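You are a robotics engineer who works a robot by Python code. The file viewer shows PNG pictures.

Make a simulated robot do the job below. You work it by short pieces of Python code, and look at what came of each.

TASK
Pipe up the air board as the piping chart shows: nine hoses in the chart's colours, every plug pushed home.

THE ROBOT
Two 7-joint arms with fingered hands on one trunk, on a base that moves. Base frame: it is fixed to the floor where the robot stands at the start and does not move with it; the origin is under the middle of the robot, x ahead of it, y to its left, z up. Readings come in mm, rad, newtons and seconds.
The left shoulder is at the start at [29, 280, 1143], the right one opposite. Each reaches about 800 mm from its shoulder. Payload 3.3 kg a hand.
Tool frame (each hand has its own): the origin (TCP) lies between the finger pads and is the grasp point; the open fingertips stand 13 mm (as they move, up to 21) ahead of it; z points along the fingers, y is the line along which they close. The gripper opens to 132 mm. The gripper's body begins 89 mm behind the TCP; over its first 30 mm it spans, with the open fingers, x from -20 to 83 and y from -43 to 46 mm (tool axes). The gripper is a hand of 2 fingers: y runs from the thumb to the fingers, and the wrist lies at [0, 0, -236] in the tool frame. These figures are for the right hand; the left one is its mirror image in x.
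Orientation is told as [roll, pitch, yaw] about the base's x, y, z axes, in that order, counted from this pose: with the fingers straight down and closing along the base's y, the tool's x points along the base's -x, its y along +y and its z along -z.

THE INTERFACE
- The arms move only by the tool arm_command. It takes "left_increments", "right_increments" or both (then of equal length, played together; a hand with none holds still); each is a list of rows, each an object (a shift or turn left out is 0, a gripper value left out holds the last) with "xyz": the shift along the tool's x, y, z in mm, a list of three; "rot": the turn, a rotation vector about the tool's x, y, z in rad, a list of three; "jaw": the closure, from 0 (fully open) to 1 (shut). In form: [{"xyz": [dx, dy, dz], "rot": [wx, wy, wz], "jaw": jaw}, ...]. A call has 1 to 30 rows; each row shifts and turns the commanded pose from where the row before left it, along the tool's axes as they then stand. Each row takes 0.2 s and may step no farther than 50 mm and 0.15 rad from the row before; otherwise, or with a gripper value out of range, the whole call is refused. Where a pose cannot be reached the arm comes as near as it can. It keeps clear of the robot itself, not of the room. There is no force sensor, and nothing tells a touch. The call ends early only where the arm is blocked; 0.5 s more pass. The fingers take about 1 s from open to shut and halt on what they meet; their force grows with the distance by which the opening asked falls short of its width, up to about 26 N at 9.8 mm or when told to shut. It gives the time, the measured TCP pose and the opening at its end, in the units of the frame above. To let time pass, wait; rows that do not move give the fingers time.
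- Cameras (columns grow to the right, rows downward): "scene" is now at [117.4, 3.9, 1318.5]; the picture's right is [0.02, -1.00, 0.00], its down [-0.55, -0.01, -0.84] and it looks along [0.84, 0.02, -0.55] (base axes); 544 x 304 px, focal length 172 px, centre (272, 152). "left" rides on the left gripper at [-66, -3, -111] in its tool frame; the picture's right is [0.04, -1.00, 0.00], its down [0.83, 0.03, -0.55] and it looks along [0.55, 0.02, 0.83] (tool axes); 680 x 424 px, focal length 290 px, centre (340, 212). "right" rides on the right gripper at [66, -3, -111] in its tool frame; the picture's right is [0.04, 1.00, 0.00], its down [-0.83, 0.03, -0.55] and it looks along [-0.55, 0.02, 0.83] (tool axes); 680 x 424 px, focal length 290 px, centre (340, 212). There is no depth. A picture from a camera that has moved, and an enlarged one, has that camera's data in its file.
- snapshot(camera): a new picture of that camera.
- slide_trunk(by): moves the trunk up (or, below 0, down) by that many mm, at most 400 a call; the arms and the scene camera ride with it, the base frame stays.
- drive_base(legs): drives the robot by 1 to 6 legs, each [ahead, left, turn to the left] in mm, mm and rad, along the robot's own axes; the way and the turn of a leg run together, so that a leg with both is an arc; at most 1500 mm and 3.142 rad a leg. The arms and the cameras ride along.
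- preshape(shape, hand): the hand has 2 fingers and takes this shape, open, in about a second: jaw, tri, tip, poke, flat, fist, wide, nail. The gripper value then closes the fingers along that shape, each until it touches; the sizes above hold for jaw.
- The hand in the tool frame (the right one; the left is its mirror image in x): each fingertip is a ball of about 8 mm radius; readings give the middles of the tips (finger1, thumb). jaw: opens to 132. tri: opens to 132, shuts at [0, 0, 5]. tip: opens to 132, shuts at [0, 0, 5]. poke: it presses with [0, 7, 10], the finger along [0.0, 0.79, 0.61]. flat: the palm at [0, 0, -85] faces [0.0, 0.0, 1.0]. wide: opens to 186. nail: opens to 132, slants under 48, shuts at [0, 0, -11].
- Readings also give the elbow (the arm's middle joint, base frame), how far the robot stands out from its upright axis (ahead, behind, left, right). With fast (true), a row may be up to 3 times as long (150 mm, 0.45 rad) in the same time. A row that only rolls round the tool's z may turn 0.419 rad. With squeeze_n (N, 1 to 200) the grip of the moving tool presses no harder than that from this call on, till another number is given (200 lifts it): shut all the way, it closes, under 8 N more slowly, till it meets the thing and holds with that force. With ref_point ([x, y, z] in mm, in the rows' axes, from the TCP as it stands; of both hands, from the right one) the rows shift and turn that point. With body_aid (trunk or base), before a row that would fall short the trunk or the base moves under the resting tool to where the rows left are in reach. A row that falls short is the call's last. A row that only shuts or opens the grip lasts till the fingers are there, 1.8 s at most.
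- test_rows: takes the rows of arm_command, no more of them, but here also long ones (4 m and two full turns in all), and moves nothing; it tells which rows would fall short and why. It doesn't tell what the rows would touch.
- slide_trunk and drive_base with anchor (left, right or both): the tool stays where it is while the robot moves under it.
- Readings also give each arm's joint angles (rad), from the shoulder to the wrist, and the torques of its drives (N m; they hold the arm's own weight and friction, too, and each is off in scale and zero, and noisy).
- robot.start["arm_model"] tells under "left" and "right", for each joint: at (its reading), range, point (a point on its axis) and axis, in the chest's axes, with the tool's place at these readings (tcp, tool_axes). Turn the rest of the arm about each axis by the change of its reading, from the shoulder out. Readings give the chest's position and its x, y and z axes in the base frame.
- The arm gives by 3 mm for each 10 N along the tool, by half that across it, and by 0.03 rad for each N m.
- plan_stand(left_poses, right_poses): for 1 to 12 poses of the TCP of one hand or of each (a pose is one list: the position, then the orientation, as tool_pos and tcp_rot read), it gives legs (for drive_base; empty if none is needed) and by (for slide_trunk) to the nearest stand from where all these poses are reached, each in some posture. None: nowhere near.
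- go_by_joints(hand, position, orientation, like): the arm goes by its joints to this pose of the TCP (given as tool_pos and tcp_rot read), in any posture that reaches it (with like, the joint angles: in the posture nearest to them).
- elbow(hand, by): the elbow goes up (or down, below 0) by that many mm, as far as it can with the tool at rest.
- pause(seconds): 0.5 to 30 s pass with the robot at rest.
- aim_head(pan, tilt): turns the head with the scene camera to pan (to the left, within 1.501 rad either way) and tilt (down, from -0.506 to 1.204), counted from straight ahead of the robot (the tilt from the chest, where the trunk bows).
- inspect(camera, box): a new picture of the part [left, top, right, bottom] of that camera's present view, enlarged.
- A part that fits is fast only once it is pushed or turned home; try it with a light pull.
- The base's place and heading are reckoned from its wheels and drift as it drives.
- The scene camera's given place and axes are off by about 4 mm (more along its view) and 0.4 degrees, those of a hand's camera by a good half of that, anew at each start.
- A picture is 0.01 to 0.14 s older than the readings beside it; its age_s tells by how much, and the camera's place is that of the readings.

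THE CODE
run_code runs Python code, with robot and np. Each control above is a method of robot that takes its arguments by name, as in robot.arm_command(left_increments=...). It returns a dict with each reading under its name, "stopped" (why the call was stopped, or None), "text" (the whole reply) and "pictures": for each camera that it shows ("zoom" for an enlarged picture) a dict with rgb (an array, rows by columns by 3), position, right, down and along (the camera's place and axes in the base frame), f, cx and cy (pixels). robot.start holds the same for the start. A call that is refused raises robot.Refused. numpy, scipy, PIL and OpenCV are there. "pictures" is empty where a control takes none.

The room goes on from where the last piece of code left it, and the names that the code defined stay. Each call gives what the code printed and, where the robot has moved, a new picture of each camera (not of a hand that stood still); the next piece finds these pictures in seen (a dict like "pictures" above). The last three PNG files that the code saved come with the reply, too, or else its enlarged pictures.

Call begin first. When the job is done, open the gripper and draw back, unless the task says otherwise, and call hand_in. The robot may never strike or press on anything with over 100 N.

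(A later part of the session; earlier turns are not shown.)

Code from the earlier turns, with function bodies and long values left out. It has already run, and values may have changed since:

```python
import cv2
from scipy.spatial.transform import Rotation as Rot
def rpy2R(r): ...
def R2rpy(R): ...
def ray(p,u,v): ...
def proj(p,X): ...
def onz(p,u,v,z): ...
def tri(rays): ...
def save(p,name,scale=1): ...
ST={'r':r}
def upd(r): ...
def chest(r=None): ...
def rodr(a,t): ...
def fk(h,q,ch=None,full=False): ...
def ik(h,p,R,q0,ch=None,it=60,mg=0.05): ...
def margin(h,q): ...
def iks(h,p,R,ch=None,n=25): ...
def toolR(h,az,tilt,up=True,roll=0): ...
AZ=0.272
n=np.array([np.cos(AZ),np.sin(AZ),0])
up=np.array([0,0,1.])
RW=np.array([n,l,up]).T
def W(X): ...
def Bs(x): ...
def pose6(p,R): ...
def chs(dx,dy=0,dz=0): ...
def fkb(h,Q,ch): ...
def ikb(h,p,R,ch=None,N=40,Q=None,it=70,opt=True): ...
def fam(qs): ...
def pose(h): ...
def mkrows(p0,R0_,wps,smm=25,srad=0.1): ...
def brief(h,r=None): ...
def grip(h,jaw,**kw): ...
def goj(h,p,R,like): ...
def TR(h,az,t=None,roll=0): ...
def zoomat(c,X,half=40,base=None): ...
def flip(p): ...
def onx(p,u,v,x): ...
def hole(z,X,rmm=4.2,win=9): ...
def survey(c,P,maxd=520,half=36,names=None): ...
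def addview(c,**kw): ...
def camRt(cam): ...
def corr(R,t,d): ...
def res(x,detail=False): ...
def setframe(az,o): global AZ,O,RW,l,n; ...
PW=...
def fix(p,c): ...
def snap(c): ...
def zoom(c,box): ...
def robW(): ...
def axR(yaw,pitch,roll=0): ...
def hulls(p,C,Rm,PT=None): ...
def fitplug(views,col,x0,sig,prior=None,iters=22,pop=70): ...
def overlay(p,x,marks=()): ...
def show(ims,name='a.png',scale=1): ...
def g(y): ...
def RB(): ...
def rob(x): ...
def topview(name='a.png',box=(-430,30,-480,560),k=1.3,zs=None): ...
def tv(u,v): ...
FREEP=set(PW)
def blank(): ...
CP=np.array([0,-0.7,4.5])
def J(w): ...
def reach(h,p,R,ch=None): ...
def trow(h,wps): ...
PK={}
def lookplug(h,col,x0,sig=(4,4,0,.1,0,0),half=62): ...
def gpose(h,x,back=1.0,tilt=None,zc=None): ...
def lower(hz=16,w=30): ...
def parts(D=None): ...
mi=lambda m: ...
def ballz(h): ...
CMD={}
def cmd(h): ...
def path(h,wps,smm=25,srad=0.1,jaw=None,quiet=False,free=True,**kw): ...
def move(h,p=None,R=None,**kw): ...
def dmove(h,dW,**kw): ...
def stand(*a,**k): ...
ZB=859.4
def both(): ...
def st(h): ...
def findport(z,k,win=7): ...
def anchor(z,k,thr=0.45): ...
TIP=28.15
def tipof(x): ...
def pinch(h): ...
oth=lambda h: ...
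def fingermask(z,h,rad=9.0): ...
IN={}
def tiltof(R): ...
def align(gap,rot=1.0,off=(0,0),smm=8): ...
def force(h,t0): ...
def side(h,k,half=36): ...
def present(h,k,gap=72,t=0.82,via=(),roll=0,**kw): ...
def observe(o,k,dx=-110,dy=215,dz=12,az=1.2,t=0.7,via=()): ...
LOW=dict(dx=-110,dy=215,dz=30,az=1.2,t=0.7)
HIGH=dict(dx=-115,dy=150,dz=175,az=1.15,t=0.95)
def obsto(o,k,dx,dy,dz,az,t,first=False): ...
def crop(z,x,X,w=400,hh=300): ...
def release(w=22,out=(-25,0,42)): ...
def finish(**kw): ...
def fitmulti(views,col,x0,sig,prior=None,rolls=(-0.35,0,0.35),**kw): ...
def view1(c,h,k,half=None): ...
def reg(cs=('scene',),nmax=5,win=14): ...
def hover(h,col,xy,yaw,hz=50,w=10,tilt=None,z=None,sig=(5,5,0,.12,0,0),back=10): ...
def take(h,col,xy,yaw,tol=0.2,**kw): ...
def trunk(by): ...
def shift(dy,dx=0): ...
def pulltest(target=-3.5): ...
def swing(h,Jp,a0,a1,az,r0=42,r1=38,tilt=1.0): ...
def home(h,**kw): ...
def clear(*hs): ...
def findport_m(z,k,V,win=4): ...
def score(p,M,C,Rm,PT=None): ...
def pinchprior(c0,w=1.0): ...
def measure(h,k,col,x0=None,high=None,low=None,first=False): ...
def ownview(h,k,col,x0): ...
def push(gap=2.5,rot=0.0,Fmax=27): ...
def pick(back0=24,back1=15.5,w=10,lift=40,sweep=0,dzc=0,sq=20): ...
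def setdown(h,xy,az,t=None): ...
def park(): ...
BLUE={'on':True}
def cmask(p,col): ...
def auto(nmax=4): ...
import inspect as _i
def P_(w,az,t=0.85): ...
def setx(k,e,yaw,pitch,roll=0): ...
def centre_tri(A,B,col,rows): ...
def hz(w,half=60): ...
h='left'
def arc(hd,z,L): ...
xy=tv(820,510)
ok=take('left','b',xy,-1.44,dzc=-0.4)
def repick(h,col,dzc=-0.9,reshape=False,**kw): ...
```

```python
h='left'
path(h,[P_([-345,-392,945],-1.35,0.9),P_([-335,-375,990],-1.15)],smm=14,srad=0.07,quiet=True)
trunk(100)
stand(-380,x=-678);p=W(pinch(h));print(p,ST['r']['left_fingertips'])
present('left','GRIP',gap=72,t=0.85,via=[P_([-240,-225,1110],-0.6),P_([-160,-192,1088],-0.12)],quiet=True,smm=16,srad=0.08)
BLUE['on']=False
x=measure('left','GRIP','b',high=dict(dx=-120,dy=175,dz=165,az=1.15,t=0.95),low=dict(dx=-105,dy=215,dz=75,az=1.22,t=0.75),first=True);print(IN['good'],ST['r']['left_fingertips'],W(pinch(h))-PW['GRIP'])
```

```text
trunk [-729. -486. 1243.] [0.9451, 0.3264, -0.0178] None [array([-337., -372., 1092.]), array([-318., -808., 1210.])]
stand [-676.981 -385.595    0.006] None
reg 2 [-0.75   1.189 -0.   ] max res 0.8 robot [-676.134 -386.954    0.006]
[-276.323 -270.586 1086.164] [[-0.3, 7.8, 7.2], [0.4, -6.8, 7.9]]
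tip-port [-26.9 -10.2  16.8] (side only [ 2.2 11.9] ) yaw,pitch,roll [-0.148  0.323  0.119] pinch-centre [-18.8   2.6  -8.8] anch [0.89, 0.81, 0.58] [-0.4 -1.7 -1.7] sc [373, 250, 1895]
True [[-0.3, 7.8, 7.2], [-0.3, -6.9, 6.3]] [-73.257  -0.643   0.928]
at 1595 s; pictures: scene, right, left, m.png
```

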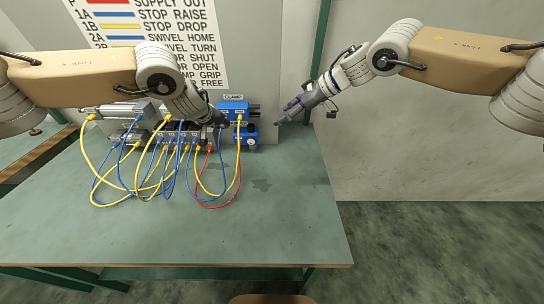

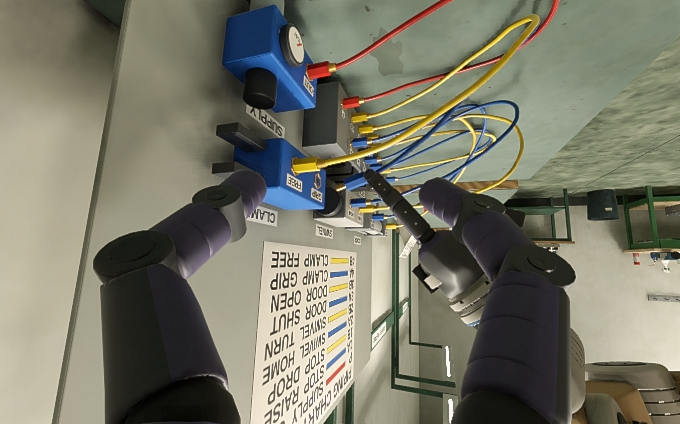

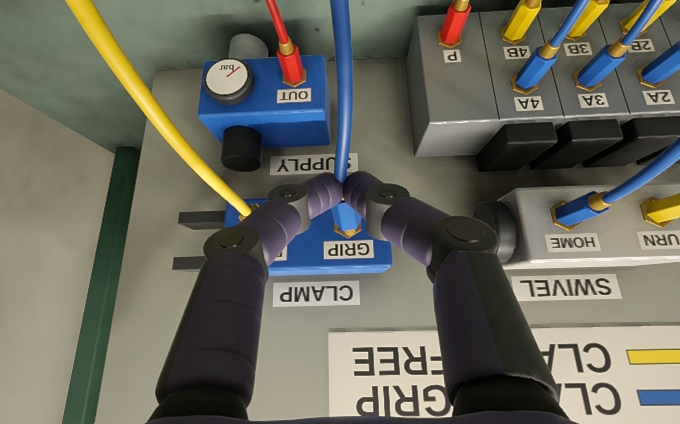

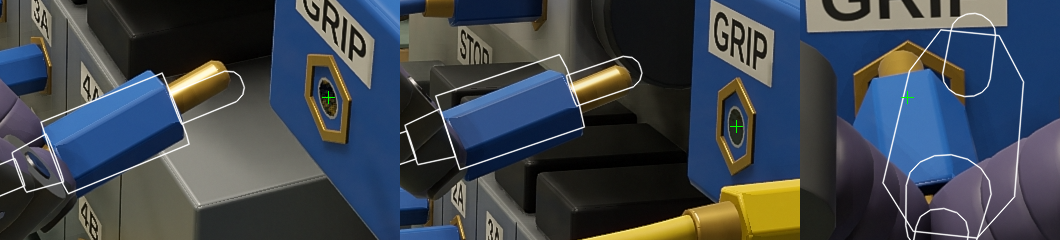

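```python
def refit(x0=None,sig=(1.5,1.5,2.5,.06,.08,.15)):
    h,k,vs=IN['h'],IN['k'],IN['views'];c0=W(pinch(h))
    if x0 is None: x0=[c0[0]+20,c0[1],c0[2]+2,0,0.25,0]
    def pr(x):
        ax=RW.T@axR(*x[3:])[:,0];d=c0-(x[:3]-21*ax);return 3*d[1]**2+max(0,abs(d[0])-4)**2+max(0,abs(d[2]-3)-5)**2
    x=fitmulti(vs[:2],'b',x0,sig,pr,iters=16,pop=60);IN['x']=x
    print('tip-port',(tipof(x)-PW[k]).round(1),x[3:],'pinch-centre',(c0-x[:3]).round(1),IN['scores'])
    show([crop(vs[0],x,Bs(PW[k]),400,240),crop(vs[1],x,Bs(PW[k]),400,240),crop(vs[2],x,Bs(PW[k]),260,240)],'m.png');return x
x=refit()
```

```text
tip-port [-24.9   1.2  12.4] [0.046 0.334 0.922] pinch-centre [-21.8  -0.6  -2.2] [456, 415]
at 1595 s; pictures: m.png
```

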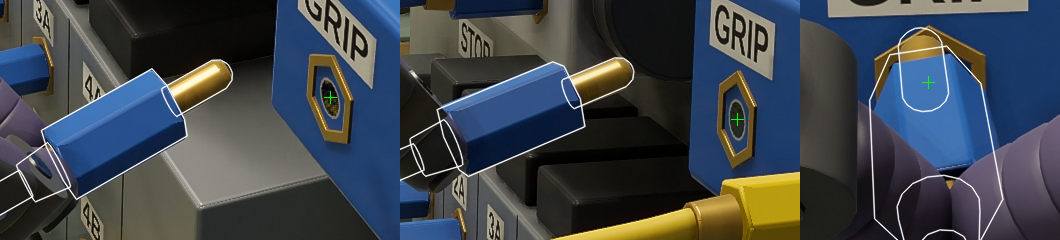

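```python
def measure2(x0):
    h,k=IN['h'],IN['k'];o=oth(h);hi,lo=IN['hl'];vs=[]
    obsto(o,k,**{**HIGH,**hi});vs.append(view1(o,h,k))
    obsto(o,k,**{**LOW,**lo});vs.append(view1(o,h,k))
    vs.append(ownview(h,k,'b',x0));IN['views']=vs;print('anch',[z['an'] for z in vs],ST['r'][h+'_fingertips'],(W(pinch(h))-PW[k]).round(1))
    return refit(x0,sig=(1.2,1.2,1.5,.05,.06,.15))
x[1]+=0.6;IN['x']=x
x1=align(9,rot=0.8);x=measure2(x1)
```

```text
tilt 1.12
anch [(array([ 0.6, -0.3,  0.1]), 0.94), (array([ 1.1, -0.2,  0.9]), 0.78), (array([-0.1, -1.4, -0.1]), 0.64)] [[-0.3, 7.8, 7.2], [-0.3, -6.9, 6.3]] [-56.9  -3.1   3.4]
tip-port [-8.3  0.5  1.2] [ 0.063  0.046 -0.07 ] pinch-centre [-20.5  -1.8   3.6] [424, 419]
at 1600 s; pictures: scene, right, left, m.png
```

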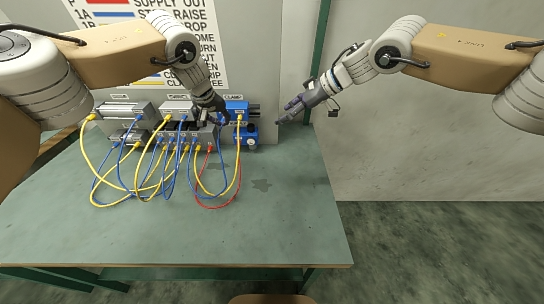

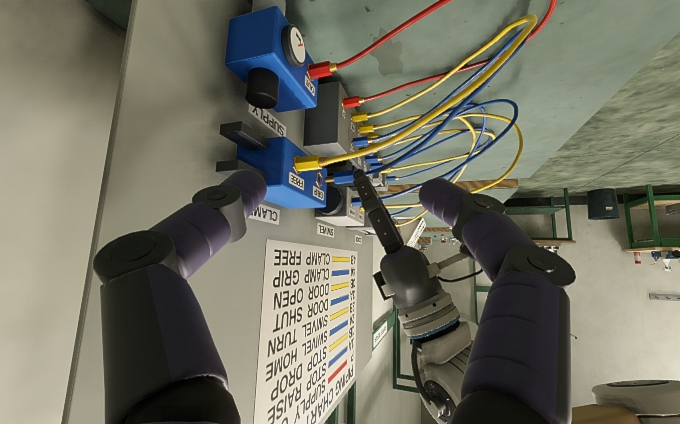

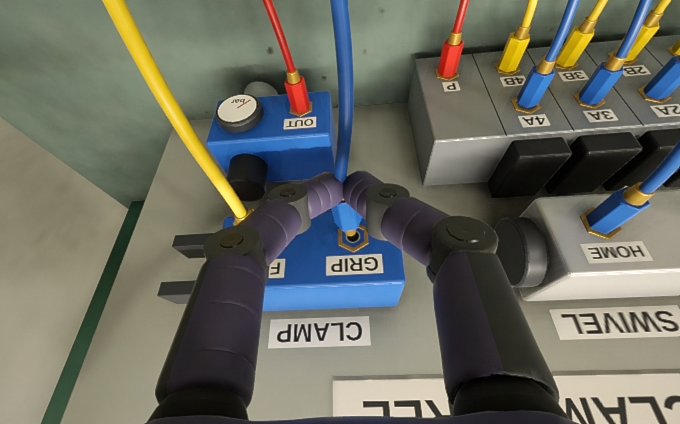

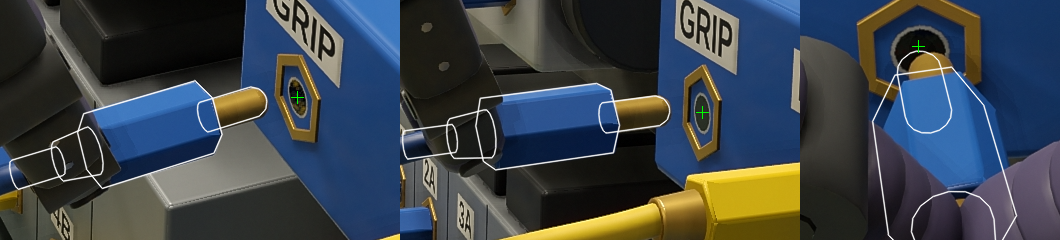

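```python
setx('GRIP',[-8.4,-0.3,1.2],0.05,0.046)
finish(rot=0.3);print(IN['ok'],FREEP,ST['r']['left_fingertips'])
```

```text
tilt 1.13
-0.9mm:1N 2.7mm:3N 6.0mm:7N 8.1mm:14N 8.6mm:22N 8.8mm:24N 8.7mm:30N  [29.5 -2.7 -0.4]
False {'GRIP'} [[1.1, 5.1, 5.9], [0.2, -4.8, 5.0]]
at 1606 s; pictures: scene, left, a.png
```

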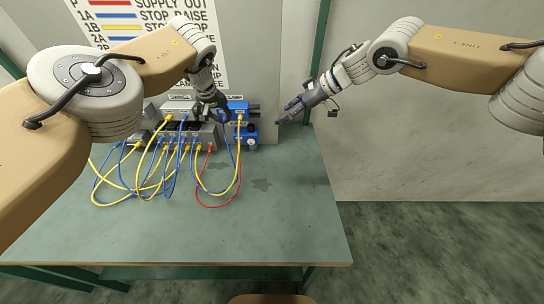

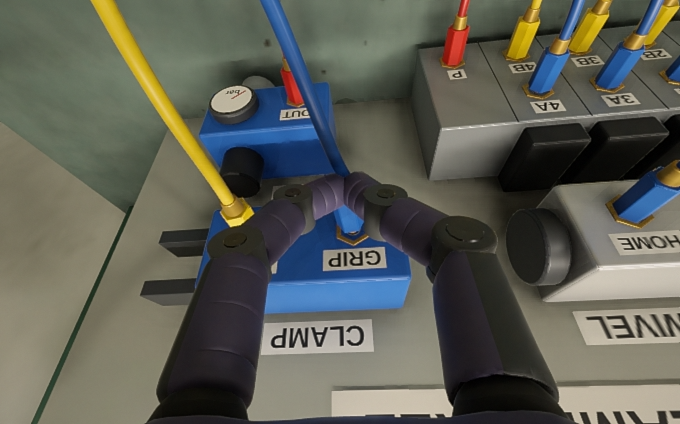

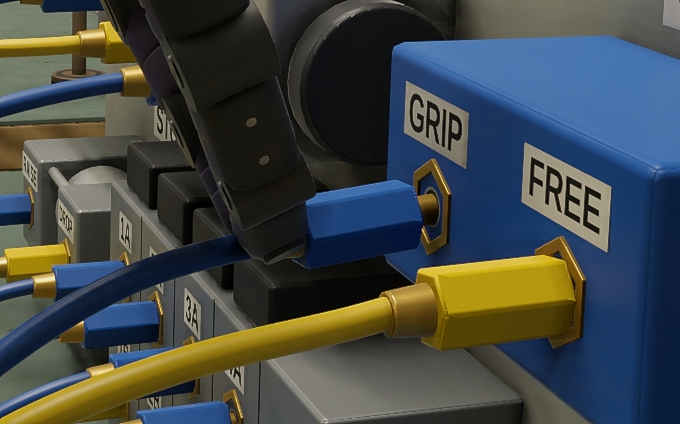

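```python
h='left';k='GRIP';T0=IN['T0']
print('pinch',(W(pinch(h))-PW[k]).round(1),'cmd',(W(cmd(h)[0]+cmd(h)[1]@CP)-PW[k]).round(1),force(h,T0))
for i in range(5):
    dmove(h,[-2.5,0,0],smm=2.5,quiet=True);F=force(h,T0);print('pinch',(W(pinch(h))-PW[k]).round(1),'cmd',(W(cmd(h)[0]+cmd(h)[1]@CP)-PW[k]).round(1),F,ST['r']['left_fingertips'])
    if F[0]<7: break
show([flip(side(h,k))[60:360,120:600],flip(zoomat(h,Bs(PW[k]+[-20,0,0]),55))[60:360,140:540]])
```

```text
pinch [-39.5  -2.2   3.2] cmd [-29.8   1.3   3.4] [29.5 -2.7 -0.4]
pinch [-39.5  -2.2   3. ] cmd [-32.3   1.3   3.4] [24.7 -1.4 -1.4] [[1.1, 5.1, 5.9], [0.2, -4.8, 5.0]]
pinch [-39.6  -2.    3. ] cmd [-34.8   1.3   3.4] [16.9 -0.8 -1.5] [[1.1, 5.1, 5.9], [0.2, -4.8, 5.0]]
pinch [-39.6  -1.8   2.9] cmd [-37.3   1.3   3.4] [10.5 -0.9 -0.5] [[1.1, 5.1, 5.9], [0.2, -4.8, 5.7]]
pinch [-40.2  -0.6   3.8] cmd [-39.8   1.3   3.4] [ 3.5 -0.4  1.1] [[1.1, 5.1, 5.9], [0.6, -5.8, 4.6]]
at 1608 s; pictures: scene, a.png
```

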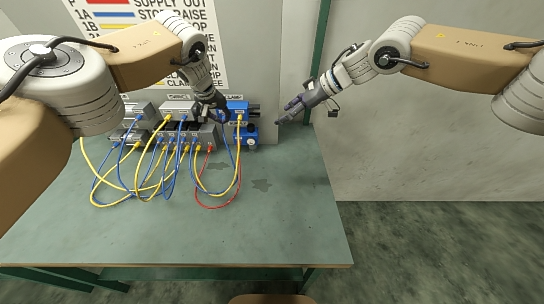

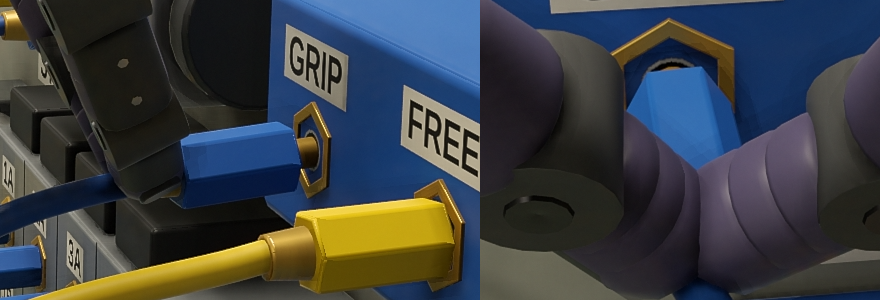

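```python
grip(h,J(9));print(ST['r']['left_fingertips'],(W(pinch(h))-PW[k]).round(1),force(h,T0))
a1=[flip(side(h,k))[60:360,120:600],flip(zoomat(h,Bs(PW[k]+[-25,0,0]),55))[60:360,140:540]]
dmove(h,[-1.5,-1.0,-5.5],smm=3,quiet=True);print(ST['r']['left_fingertips'],(W(pinch(h))-PW[k]).round(1),force(h,T0))
a2=[flip(side(h,k))[60:360,120:600],flip(zoomat(h,Bs(PW[k]+[-25,0,0]),55))[60:360,140:540]]
save(np.vstack([np.hstack(a1),np.hstack(a2)]),'a.png')
```

```text
[[-0.2, 13.0, 4.8], [0.3, -13.3, 4.9]] [-42.9  -0.    6.4] [ 0.2  0.1 -0.6]
[[-0.2, 13.0, 4.8], [0.3, -13.3, 4.9]] [-43.   -1.7  -0.6] [-0.4  0.4  0.4]
at 1611 s; pictures: scene, left, a.png
```

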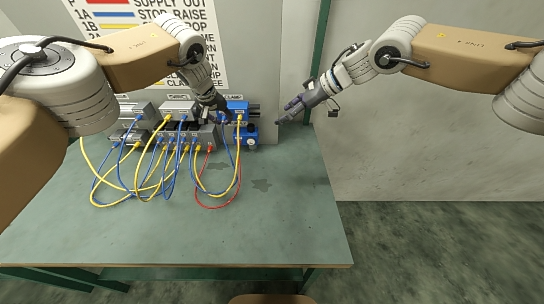

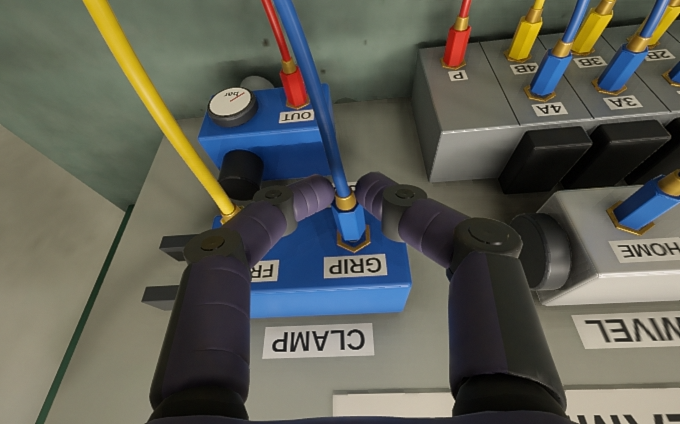

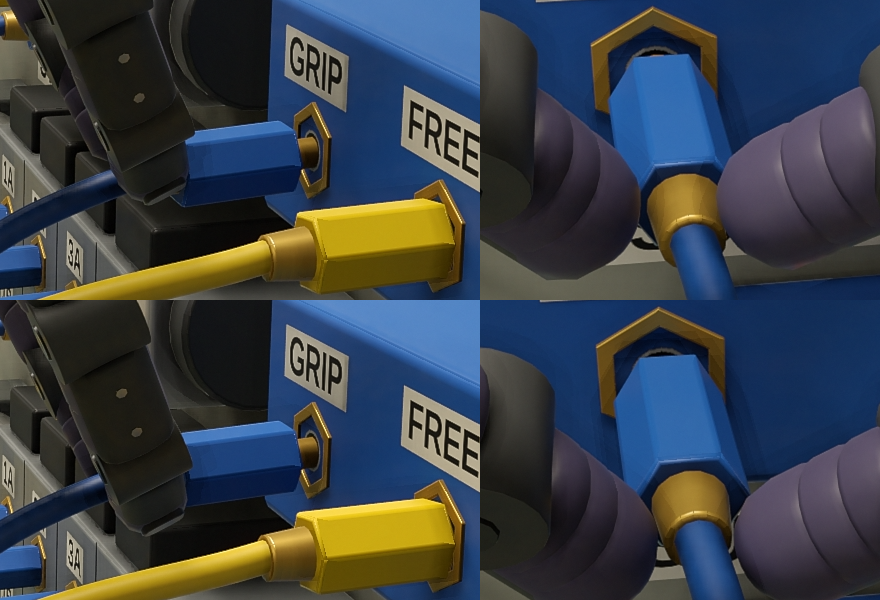

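```python
dmove(h,[0.5,0.3,0.8],smm=2,quiet=True);grip(h,1.0,squeeze_n=20);print(ST['r']['left_fingertips'],(W(pinch(h))-PW[k]).round(1),force(h,T0))
x0=W(pinch(h))[0];ok=False
for d in (2,2,2,2,2,2,2,2,2):
    F=force(h,T0);lat=np.clip(-0.12*F[1:]*(np.abs(F[1:])>1.8),-0.5,0.5)
    dmove(h,[d,lat[0],lat[1]],smm=2.5,quiet=True);F=force(h,T0);pp=W(pinch(h))-PW[k];ft=ST['r']['left_fingertips'];print(pp.round(1),F,round(ft[0][1]-ft[1][1],1))
    if F[0]>20.5: break
show([flip(side(h,k))[60:360,120:600],flip(zoomat(h,Bs(PW[k]+[-20,0,0]),55))[60:360,140:540]])
```

```text
[[0.3, 10.0, 7.7], [0.1, -8.0, 7.2]] [-41.3  -1.9  -0.8] [ 1.9 -0.7 -3.1]
[-42.2  -2.5   1.5] [ 6.8 -1.5 -3.5] 18.2
[-38.6  -3.3   0.9] [10.7 -2.  -2.4] 18.2
[-39.6  -1.4   0.9] [16.5 -1.5 -2.5] 18.2
[-38.6  -1.9   0.7] [18.9 -1.9 -2.7] 18.2
[-38.4  -1.3   0.1] [22.2 -2.7 -1. ] 18.2
at 1615 s; pictures: scene, left, a.png
```

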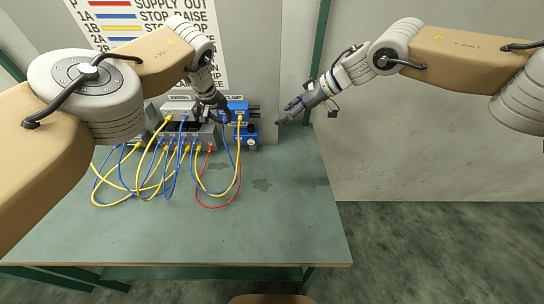

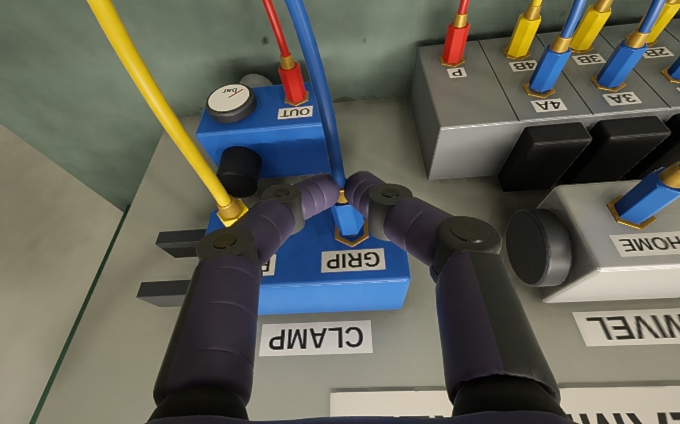

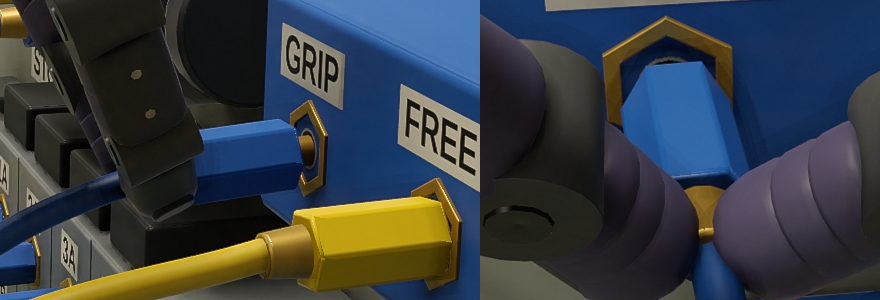

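```python
def step(d):
    dmove(h,d,smm=2.5,quiet=True);F=force(h,T0);pp=W(pinch(h))-PW[k];ft=ST['r']['left_fingertips'];print(d,pp.round(1),F,round(ft[0][1]-ft[1][1],1));return pp,F
step([-2.5,1.2,1.2]);step([0,0.6,0.6])
for d in ([2,0,0],[1.5,0,0],[1.5,0,0],[1.5,0,0]):
    pp,F=step(d)
    if F[0]>27 or pp[0]>-35.5: break
show([flip(side(h,k))[60:360,120:600],flip(zoomat(h,Bs(PW[k]+[-20,0,0]),55))[60:360,140:540]])
```

```text
[-2.5, 1.2, 1.2] [-38.4  -0.8   0.4] [18.  -1.6 -2. ] 18.2
[0, 0.6, 0.6] [-35.8  -1.2   2. ] [11.2 -0.6 -0.4] 17.9
[2, 0, 0] [-35.2  -1.    2.2] [11.7 -1.1 -0.7] 17.9
at 1617 s; pictures: scene, a.png
```

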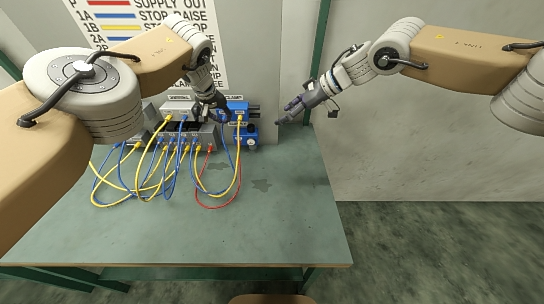

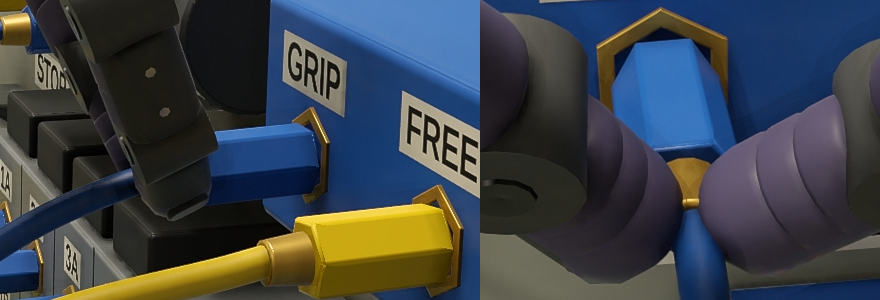

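```python
for d in ([2,0,0],[1.5,0,0],[1.5,0,0]):
    pp,F=step(d)
    if F[0]>19: break
show(pulltest(-4.5)+release());print(FREEP)
```

```text
[2, 0, 0] [-34.8  -1.2   0.6] [13.5 -1.4 -0.4] 17.9
[1.5, 0, 0] [-34.5  -1.5   0.4] [16.6 -2.8 -1.3] 17.9
[1.5, 0, 0] [-33.8  -0.6   0.6] [20.8 -2.5 -1.5] 17.9
pull [-7.3  0.6  0.9] pinch moved -2.4
set()
at 1626 s; pictures: scene, left, a.png
```

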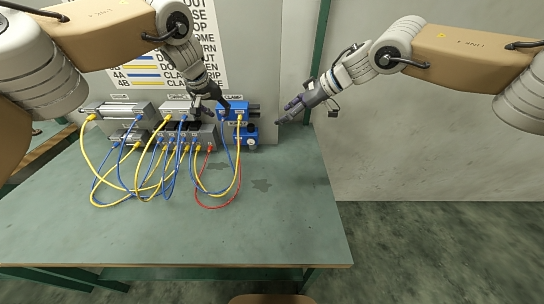

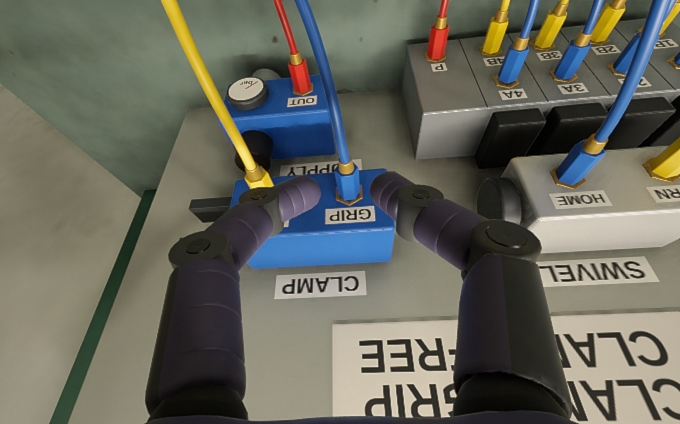

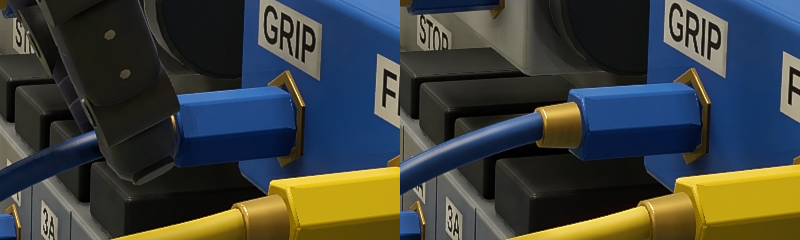

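```python
dmove('left',[-50,0,50],smm=18,free=True,quiet=True)
park();stand(20,x=-760,doreg=None)
def big(w,half,name,s=2):
    z=zoomat('scene',Bs(w),half);im=cv2.resize(z['rgb'],None,fx=s,fy=s,interpolation=cv2.INTER_CUBIC);save(im,name);return z
z=big([-80,30,960],62,'a.png',2.4)
z=big([60,30,1300],62,'b.png',1.5)
z=big([-150,-120,950],32,'c.png',2)
```

```text
trunk [-667. -384. 1144.] [0.9428, 0.3304, -0.0439] None [array([-260.,  -63., 1111.]), array([-258., -702., 1110.])]
stand [-763.932   32.69    -0.001] None
at 1640 s; pictures: scene, right, left, a.png, b.png, c.png
```

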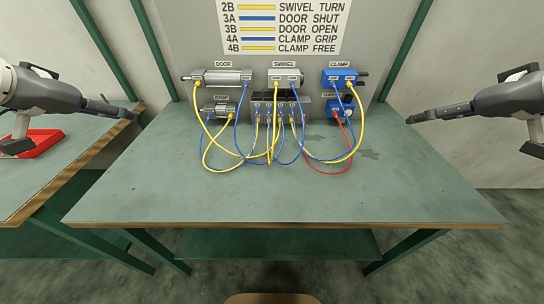

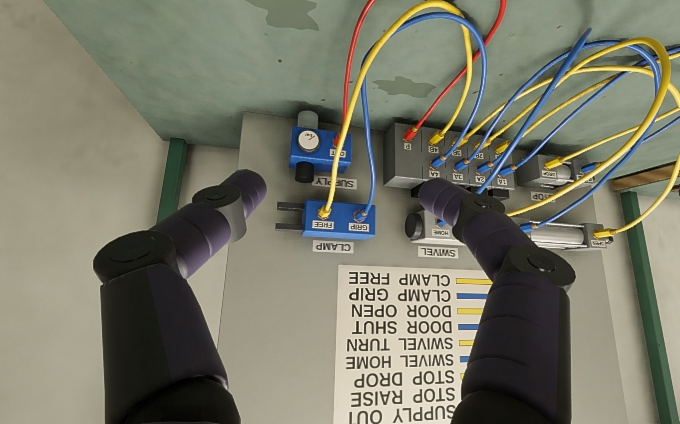

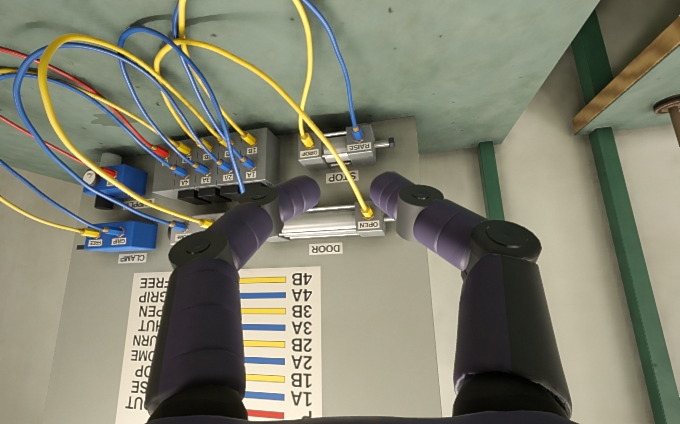

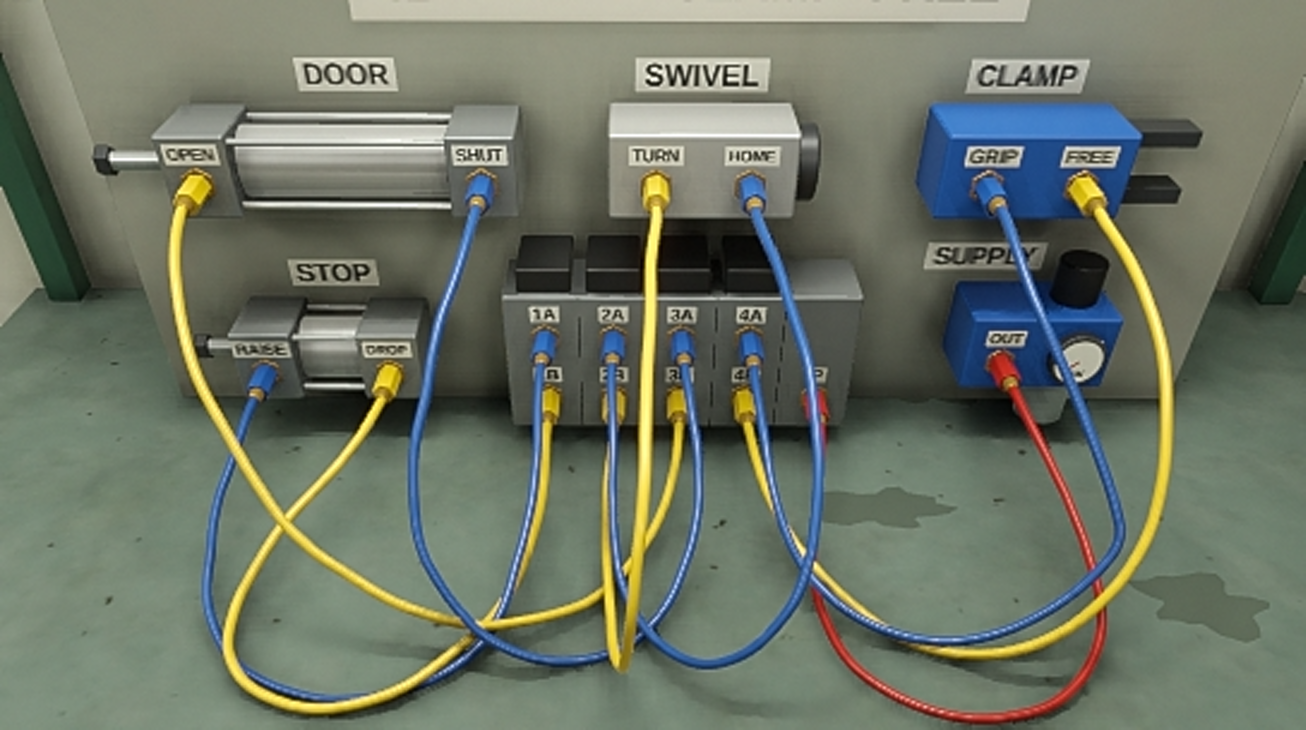

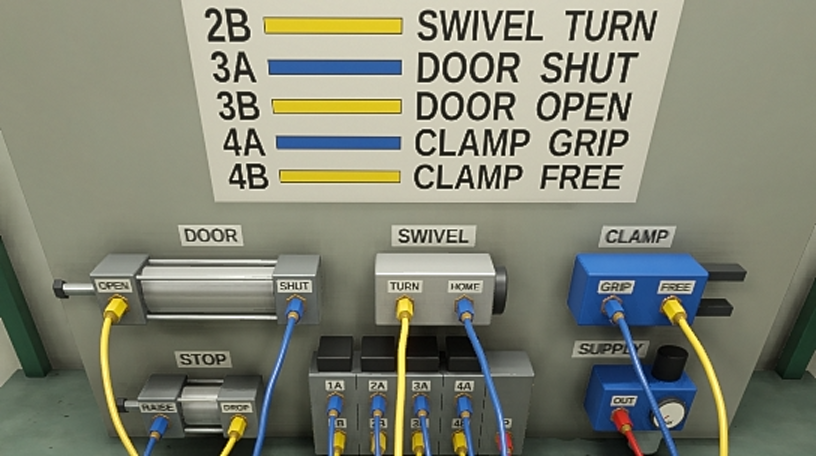

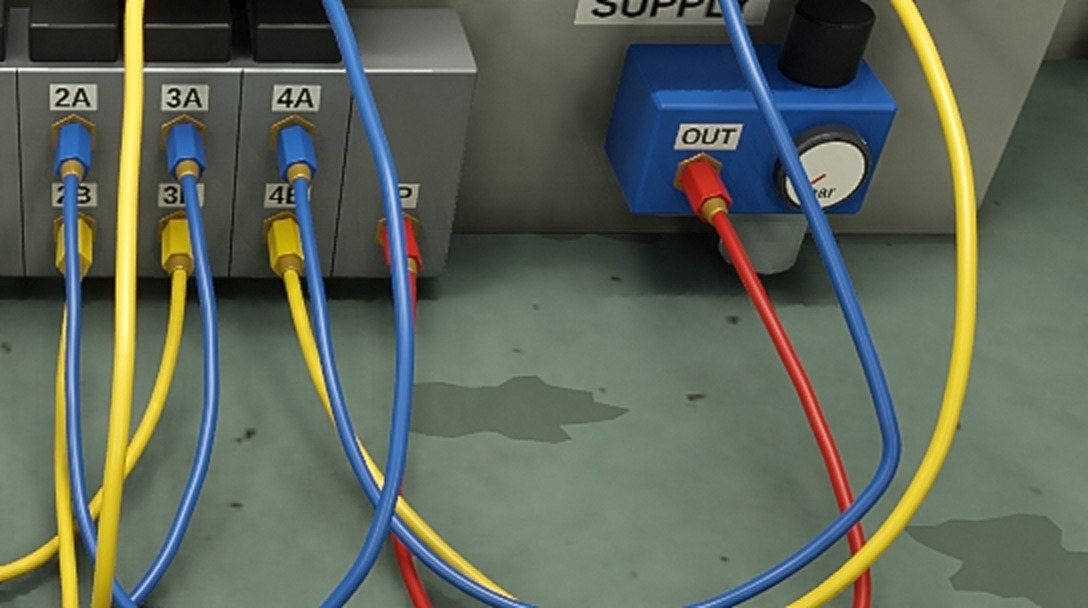

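```python
stand(20,x=-700,doreg=None)
def tiles(h,ks,half=45):
    out=[]
    for k_ in ks:
        z=zoomat(h,Bs(PW[k_]+[-12,0,0]),half);im=flip(z);u,v=proj(z,Bs(PW[k_]+[-12,0,0]));u=680-u;v=424-v
        dep=(Bs(PW[k_])-z['position'])@z['along'];s=z['f']/dep*34
        c=cv2.getRectSubPix(im,(int(2*s),int(1.5*s)),(float(u),float(v)));c=cv2.resize(c,(260,195),interpolation=cv2.INTER_CUBIC);cv2.putText(c,k_,(4,18),0,0.6,(255,255,255),2);out.append(c)
    return out
pr,Rr=Bs([-150,-400,1075]),TR('right',1.2,0.8);pl,Rl=Bs([-150,450,1075]),TR('left',-1.2,0.8)
print(reach('right',pr,Rr),reach('left',pl,Rl))
path('right',[(pr+up*50-n*60,Rr),(pr,Rr)],smm=35,srad=0.13,jaw=J(100),quiet=True)
path('left',[(pl+up*50-n*60,Rl),(pl,Rl)],smm=35,srad=0.13,jaw=J(100),quiet=True)
A=tiles('right',['FREE','GRIP','OUT','P','A4','B4','HOME','A3','B3'])+tiles('left',['OPEN','SHUT','TURN','RAISE','DROP','A1','B1','A2','B2'])
A+=[np.zeros_like(A[0])]*2
save(np.vstack([np.hstack(A[i:i+5]) for i in range(0,20,5)]),'a.png')
```

```text
stand [-701.795   19.937    0.006] None
None (0.06, array([ 1.92,  0.65, -2.51,  0.23,  0.13,  1.73,  0.09]))
!! off target by 83.7 [-0.004 -0.002 -0.065] 
!! off target by 84.0 [-0.003  0.002  0.095]
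at 1647 s; pictures: scene, right, left, a.png
```

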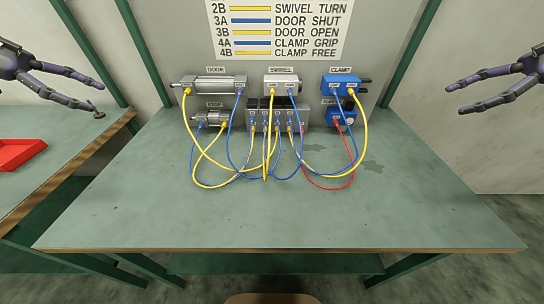

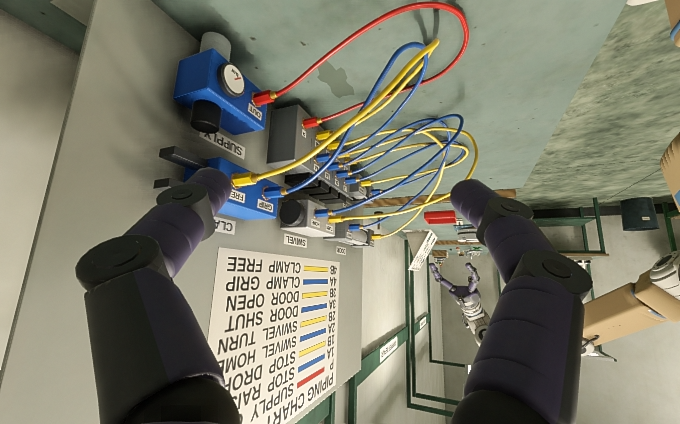

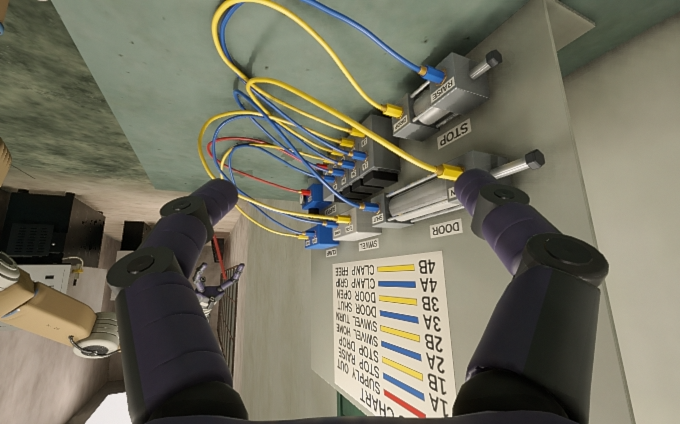

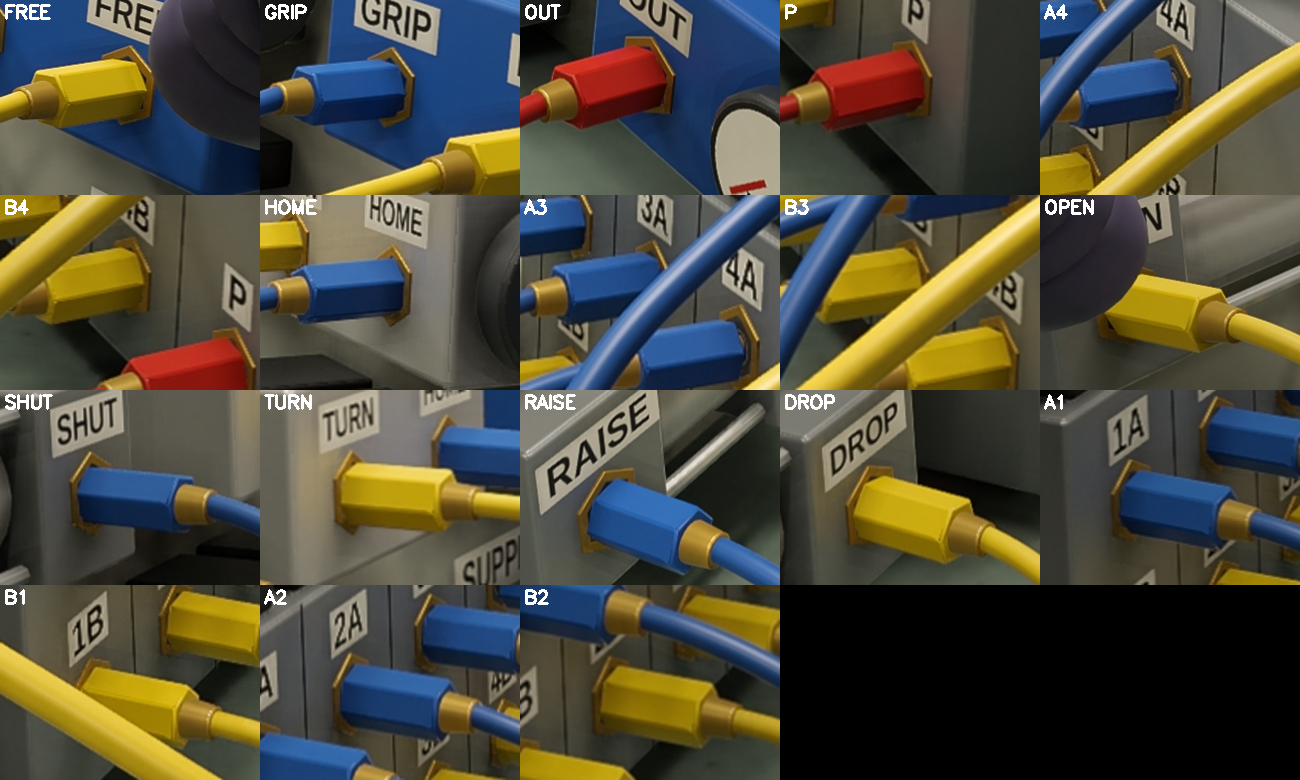

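```python
CMD.clear()
Zr=flip(zoomat('right',Bs(PW['A4']+[-12,0,0]),30))
for h_ in ('left','right'): home(h_,quiet=True)
stand(60,x=-680,doreg=None)
def RL(phi,t,h='right'): return RW@Rot.from_euler('x',phi).as_matrix()@RW.T@TR(h,0,t)
for phi,t in ((0.65,0.8),(0.6,0.85),(0.7,0.75)):
    R=RL(phi,t);print(phi,t,RW.T@R[:,2],[reach('right',Bs(PW['A4']+[-37,0,0])-R@CP-d*R[:,2],R) for d in (0,60,150)])
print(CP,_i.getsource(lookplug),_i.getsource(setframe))
show([Zr])
```

```text
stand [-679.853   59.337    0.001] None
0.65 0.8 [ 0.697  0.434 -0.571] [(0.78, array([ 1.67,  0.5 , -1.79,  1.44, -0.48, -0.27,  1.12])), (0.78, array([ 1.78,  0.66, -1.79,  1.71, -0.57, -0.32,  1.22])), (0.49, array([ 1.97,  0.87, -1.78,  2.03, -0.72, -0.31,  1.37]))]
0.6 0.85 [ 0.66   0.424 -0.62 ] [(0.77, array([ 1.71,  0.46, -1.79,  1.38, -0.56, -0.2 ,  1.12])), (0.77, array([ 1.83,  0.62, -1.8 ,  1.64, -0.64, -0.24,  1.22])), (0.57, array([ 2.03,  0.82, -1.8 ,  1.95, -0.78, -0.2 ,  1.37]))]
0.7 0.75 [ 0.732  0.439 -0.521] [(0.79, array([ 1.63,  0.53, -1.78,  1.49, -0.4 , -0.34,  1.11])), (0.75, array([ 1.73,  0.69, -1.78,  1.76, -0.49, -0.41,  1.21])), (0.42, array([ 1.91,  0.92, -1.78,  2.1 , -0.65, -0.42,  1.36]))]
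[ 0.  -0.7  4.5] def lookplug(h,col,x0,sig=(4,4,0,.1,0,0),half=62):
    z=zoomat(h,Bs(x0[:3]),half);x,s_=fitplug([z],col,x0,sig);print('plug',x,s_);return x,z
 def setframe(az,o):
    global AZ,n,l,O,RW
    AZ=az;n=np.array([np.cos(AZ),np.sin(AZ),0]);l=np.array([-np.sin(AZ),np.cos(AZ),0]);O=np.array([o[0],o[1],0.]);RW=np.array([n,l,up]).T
at 1653 s; pictures: scene, right, left, a.png
```

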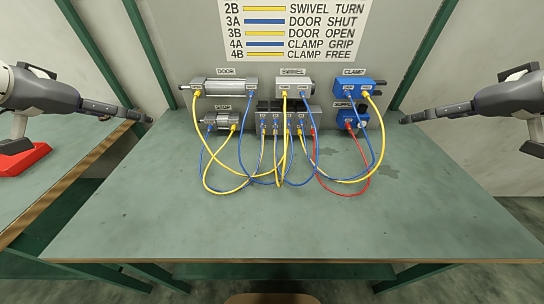

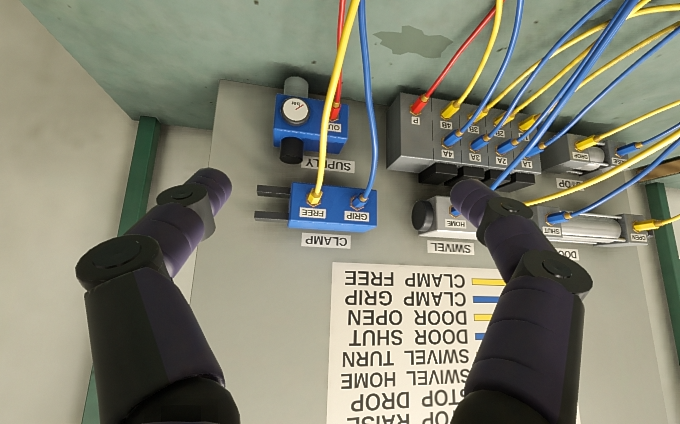

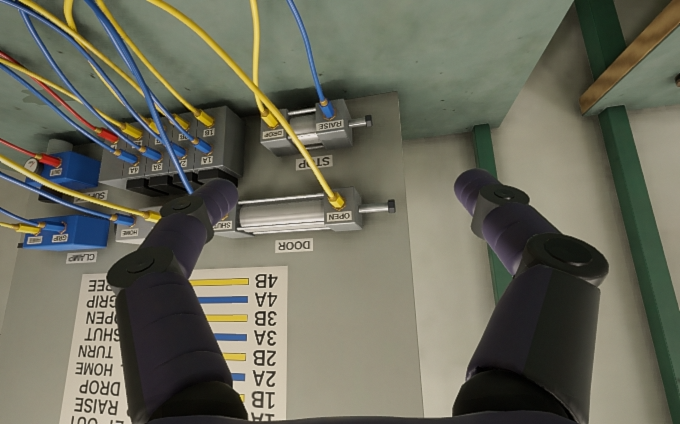

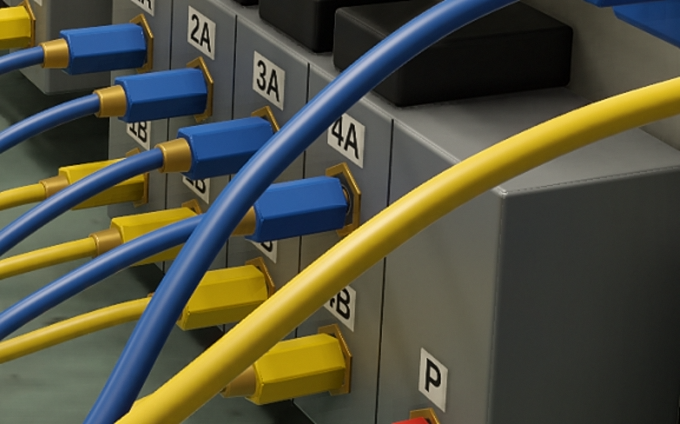

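```python
h='right';k='A4';print(TIP)
def seatfit(c,k_,col,sig=(3,4,0,0,0,0.3),half=40,off=(0,0,0)):
    x0=np.r_[PW[k_]+[-14,0,0]+np.array(off),0,0,0];z=zoomat(c,Bs(x0[:3]),half);x,s_=fitplug([z],col,x0,sig,iters=16);print(c,k_,(x[:3]-PW[k_]).round(1),x[3:].round(2),s_);return x,z
xs=[seatfit('right',k_,c_) for k_,c_ in (('P','r'),('B4','y'),('A4','b'),('A3','b'))]
show([overlay(z,x)[100:330,200:480] for x,z in xs])
```

```text
28.15
right P [-19.3   7.7  -0. ] [0.   0.   0.08] [454]
right B4 [-19.   8.  -0.] [ 0.    0.   -0.17] [375]
right A4 [-21.6   7.8  -0. ] [ 0.   0.  -0.3] [432]
right A3 [-20.    7.2  -0. ] [0.  0.  0.1] [425]
at 1653 s; pictures: a.png
```

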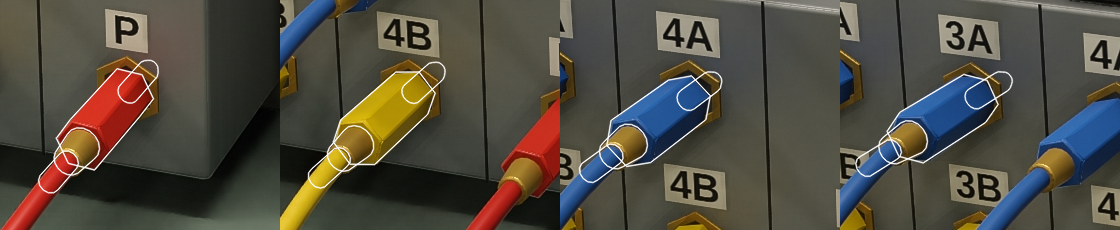

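```python
setframe(AZ,Bs([-5.3,7.7,0]));CMD.clear()
R=RL(0.65,0.8);G=Bs(PW['A4']+[-40,0,0])-R@CP;zt=R[:,2]
path(h,[(G-zt*260+up*20,R),(G-zt*190,R)],smm=25,srad=0.1,jaw=J(14),quiet=True)
ims=[hz([-150,-110,1010],45)]
path(h,[(G-zt*110,R)],smm=15,quiet=True);ims.append(hz([-150,-110,1010],45))
show(ims)
```

```text
at 1658 s; pictures: scene, right, a.png
```

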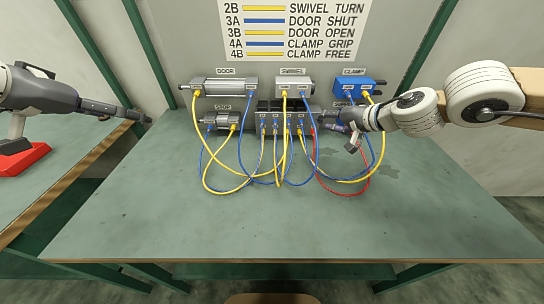

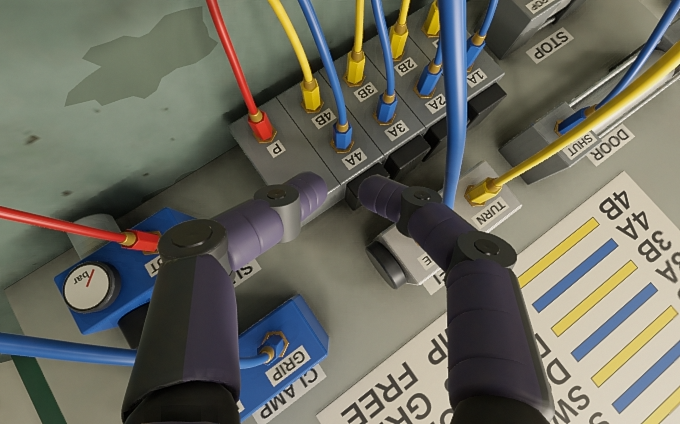

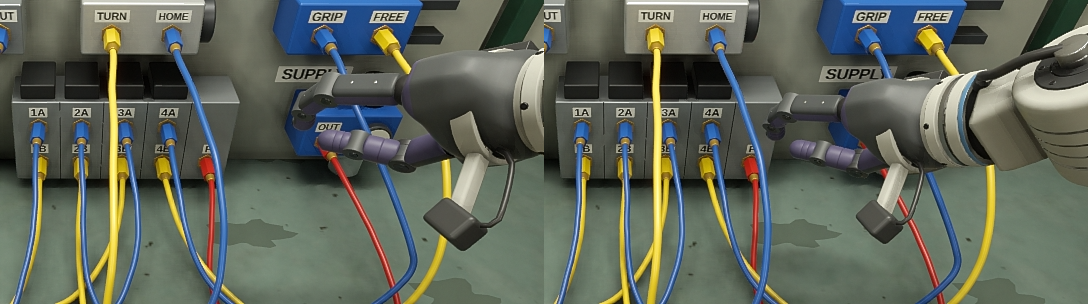

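```python
path(h,[(G-zt*40,R)],smm=12,quiet=True)
x,z=seatfit('right','A4','b',sig=(1.5,1.5,0,0,0,0.3),half=60,off=(-2,0,0));xb,zb_=seatfit('right','B4','y',sig=(1.5,1.5,0,0,0,0.3),half=60)
ims=[overlay(z,x)[60:360,170:510]]
tgt=np.array([x[0]-24.5,x[1],x[2]]);print(tgt-PW['A4'])
G=Bs(tgt)-R@CP;path(h,[(G-zt*12,R)],smm=8,quiet=True,jaw=J(12))
off=np.clip(pinch(h)-(cmd(h)[0]+cmd(h)[1]@CP),-2,2)*0.6
path(h,[(G-off,R)],smm=4,quiet=True,free=False);print((W(pinch(h))-PW['A4']).round(1),ST['r']['right_fingertips'])
ims.append(flip(zoomat(h,pinch(h),55))[60:360,140:540]);ims.append(hz([-60,-60,960],25.4)[:300])
show(ims)
```

```text
right A4 [-14.6   3.   -0. ] [ 0.    0.   -0.23] [240]
right B4 [-12.3   2.9  -0. ] [ 0.    0.   -0.25] [305]
[-39.099   2.955  -0.   ]
[-38.9   2.4   0.3] [[-0.2, 12.7, 5.0], [0.0, -13.5, 4.3]]
at 1662 s; pictures: scene, right, a.png
```

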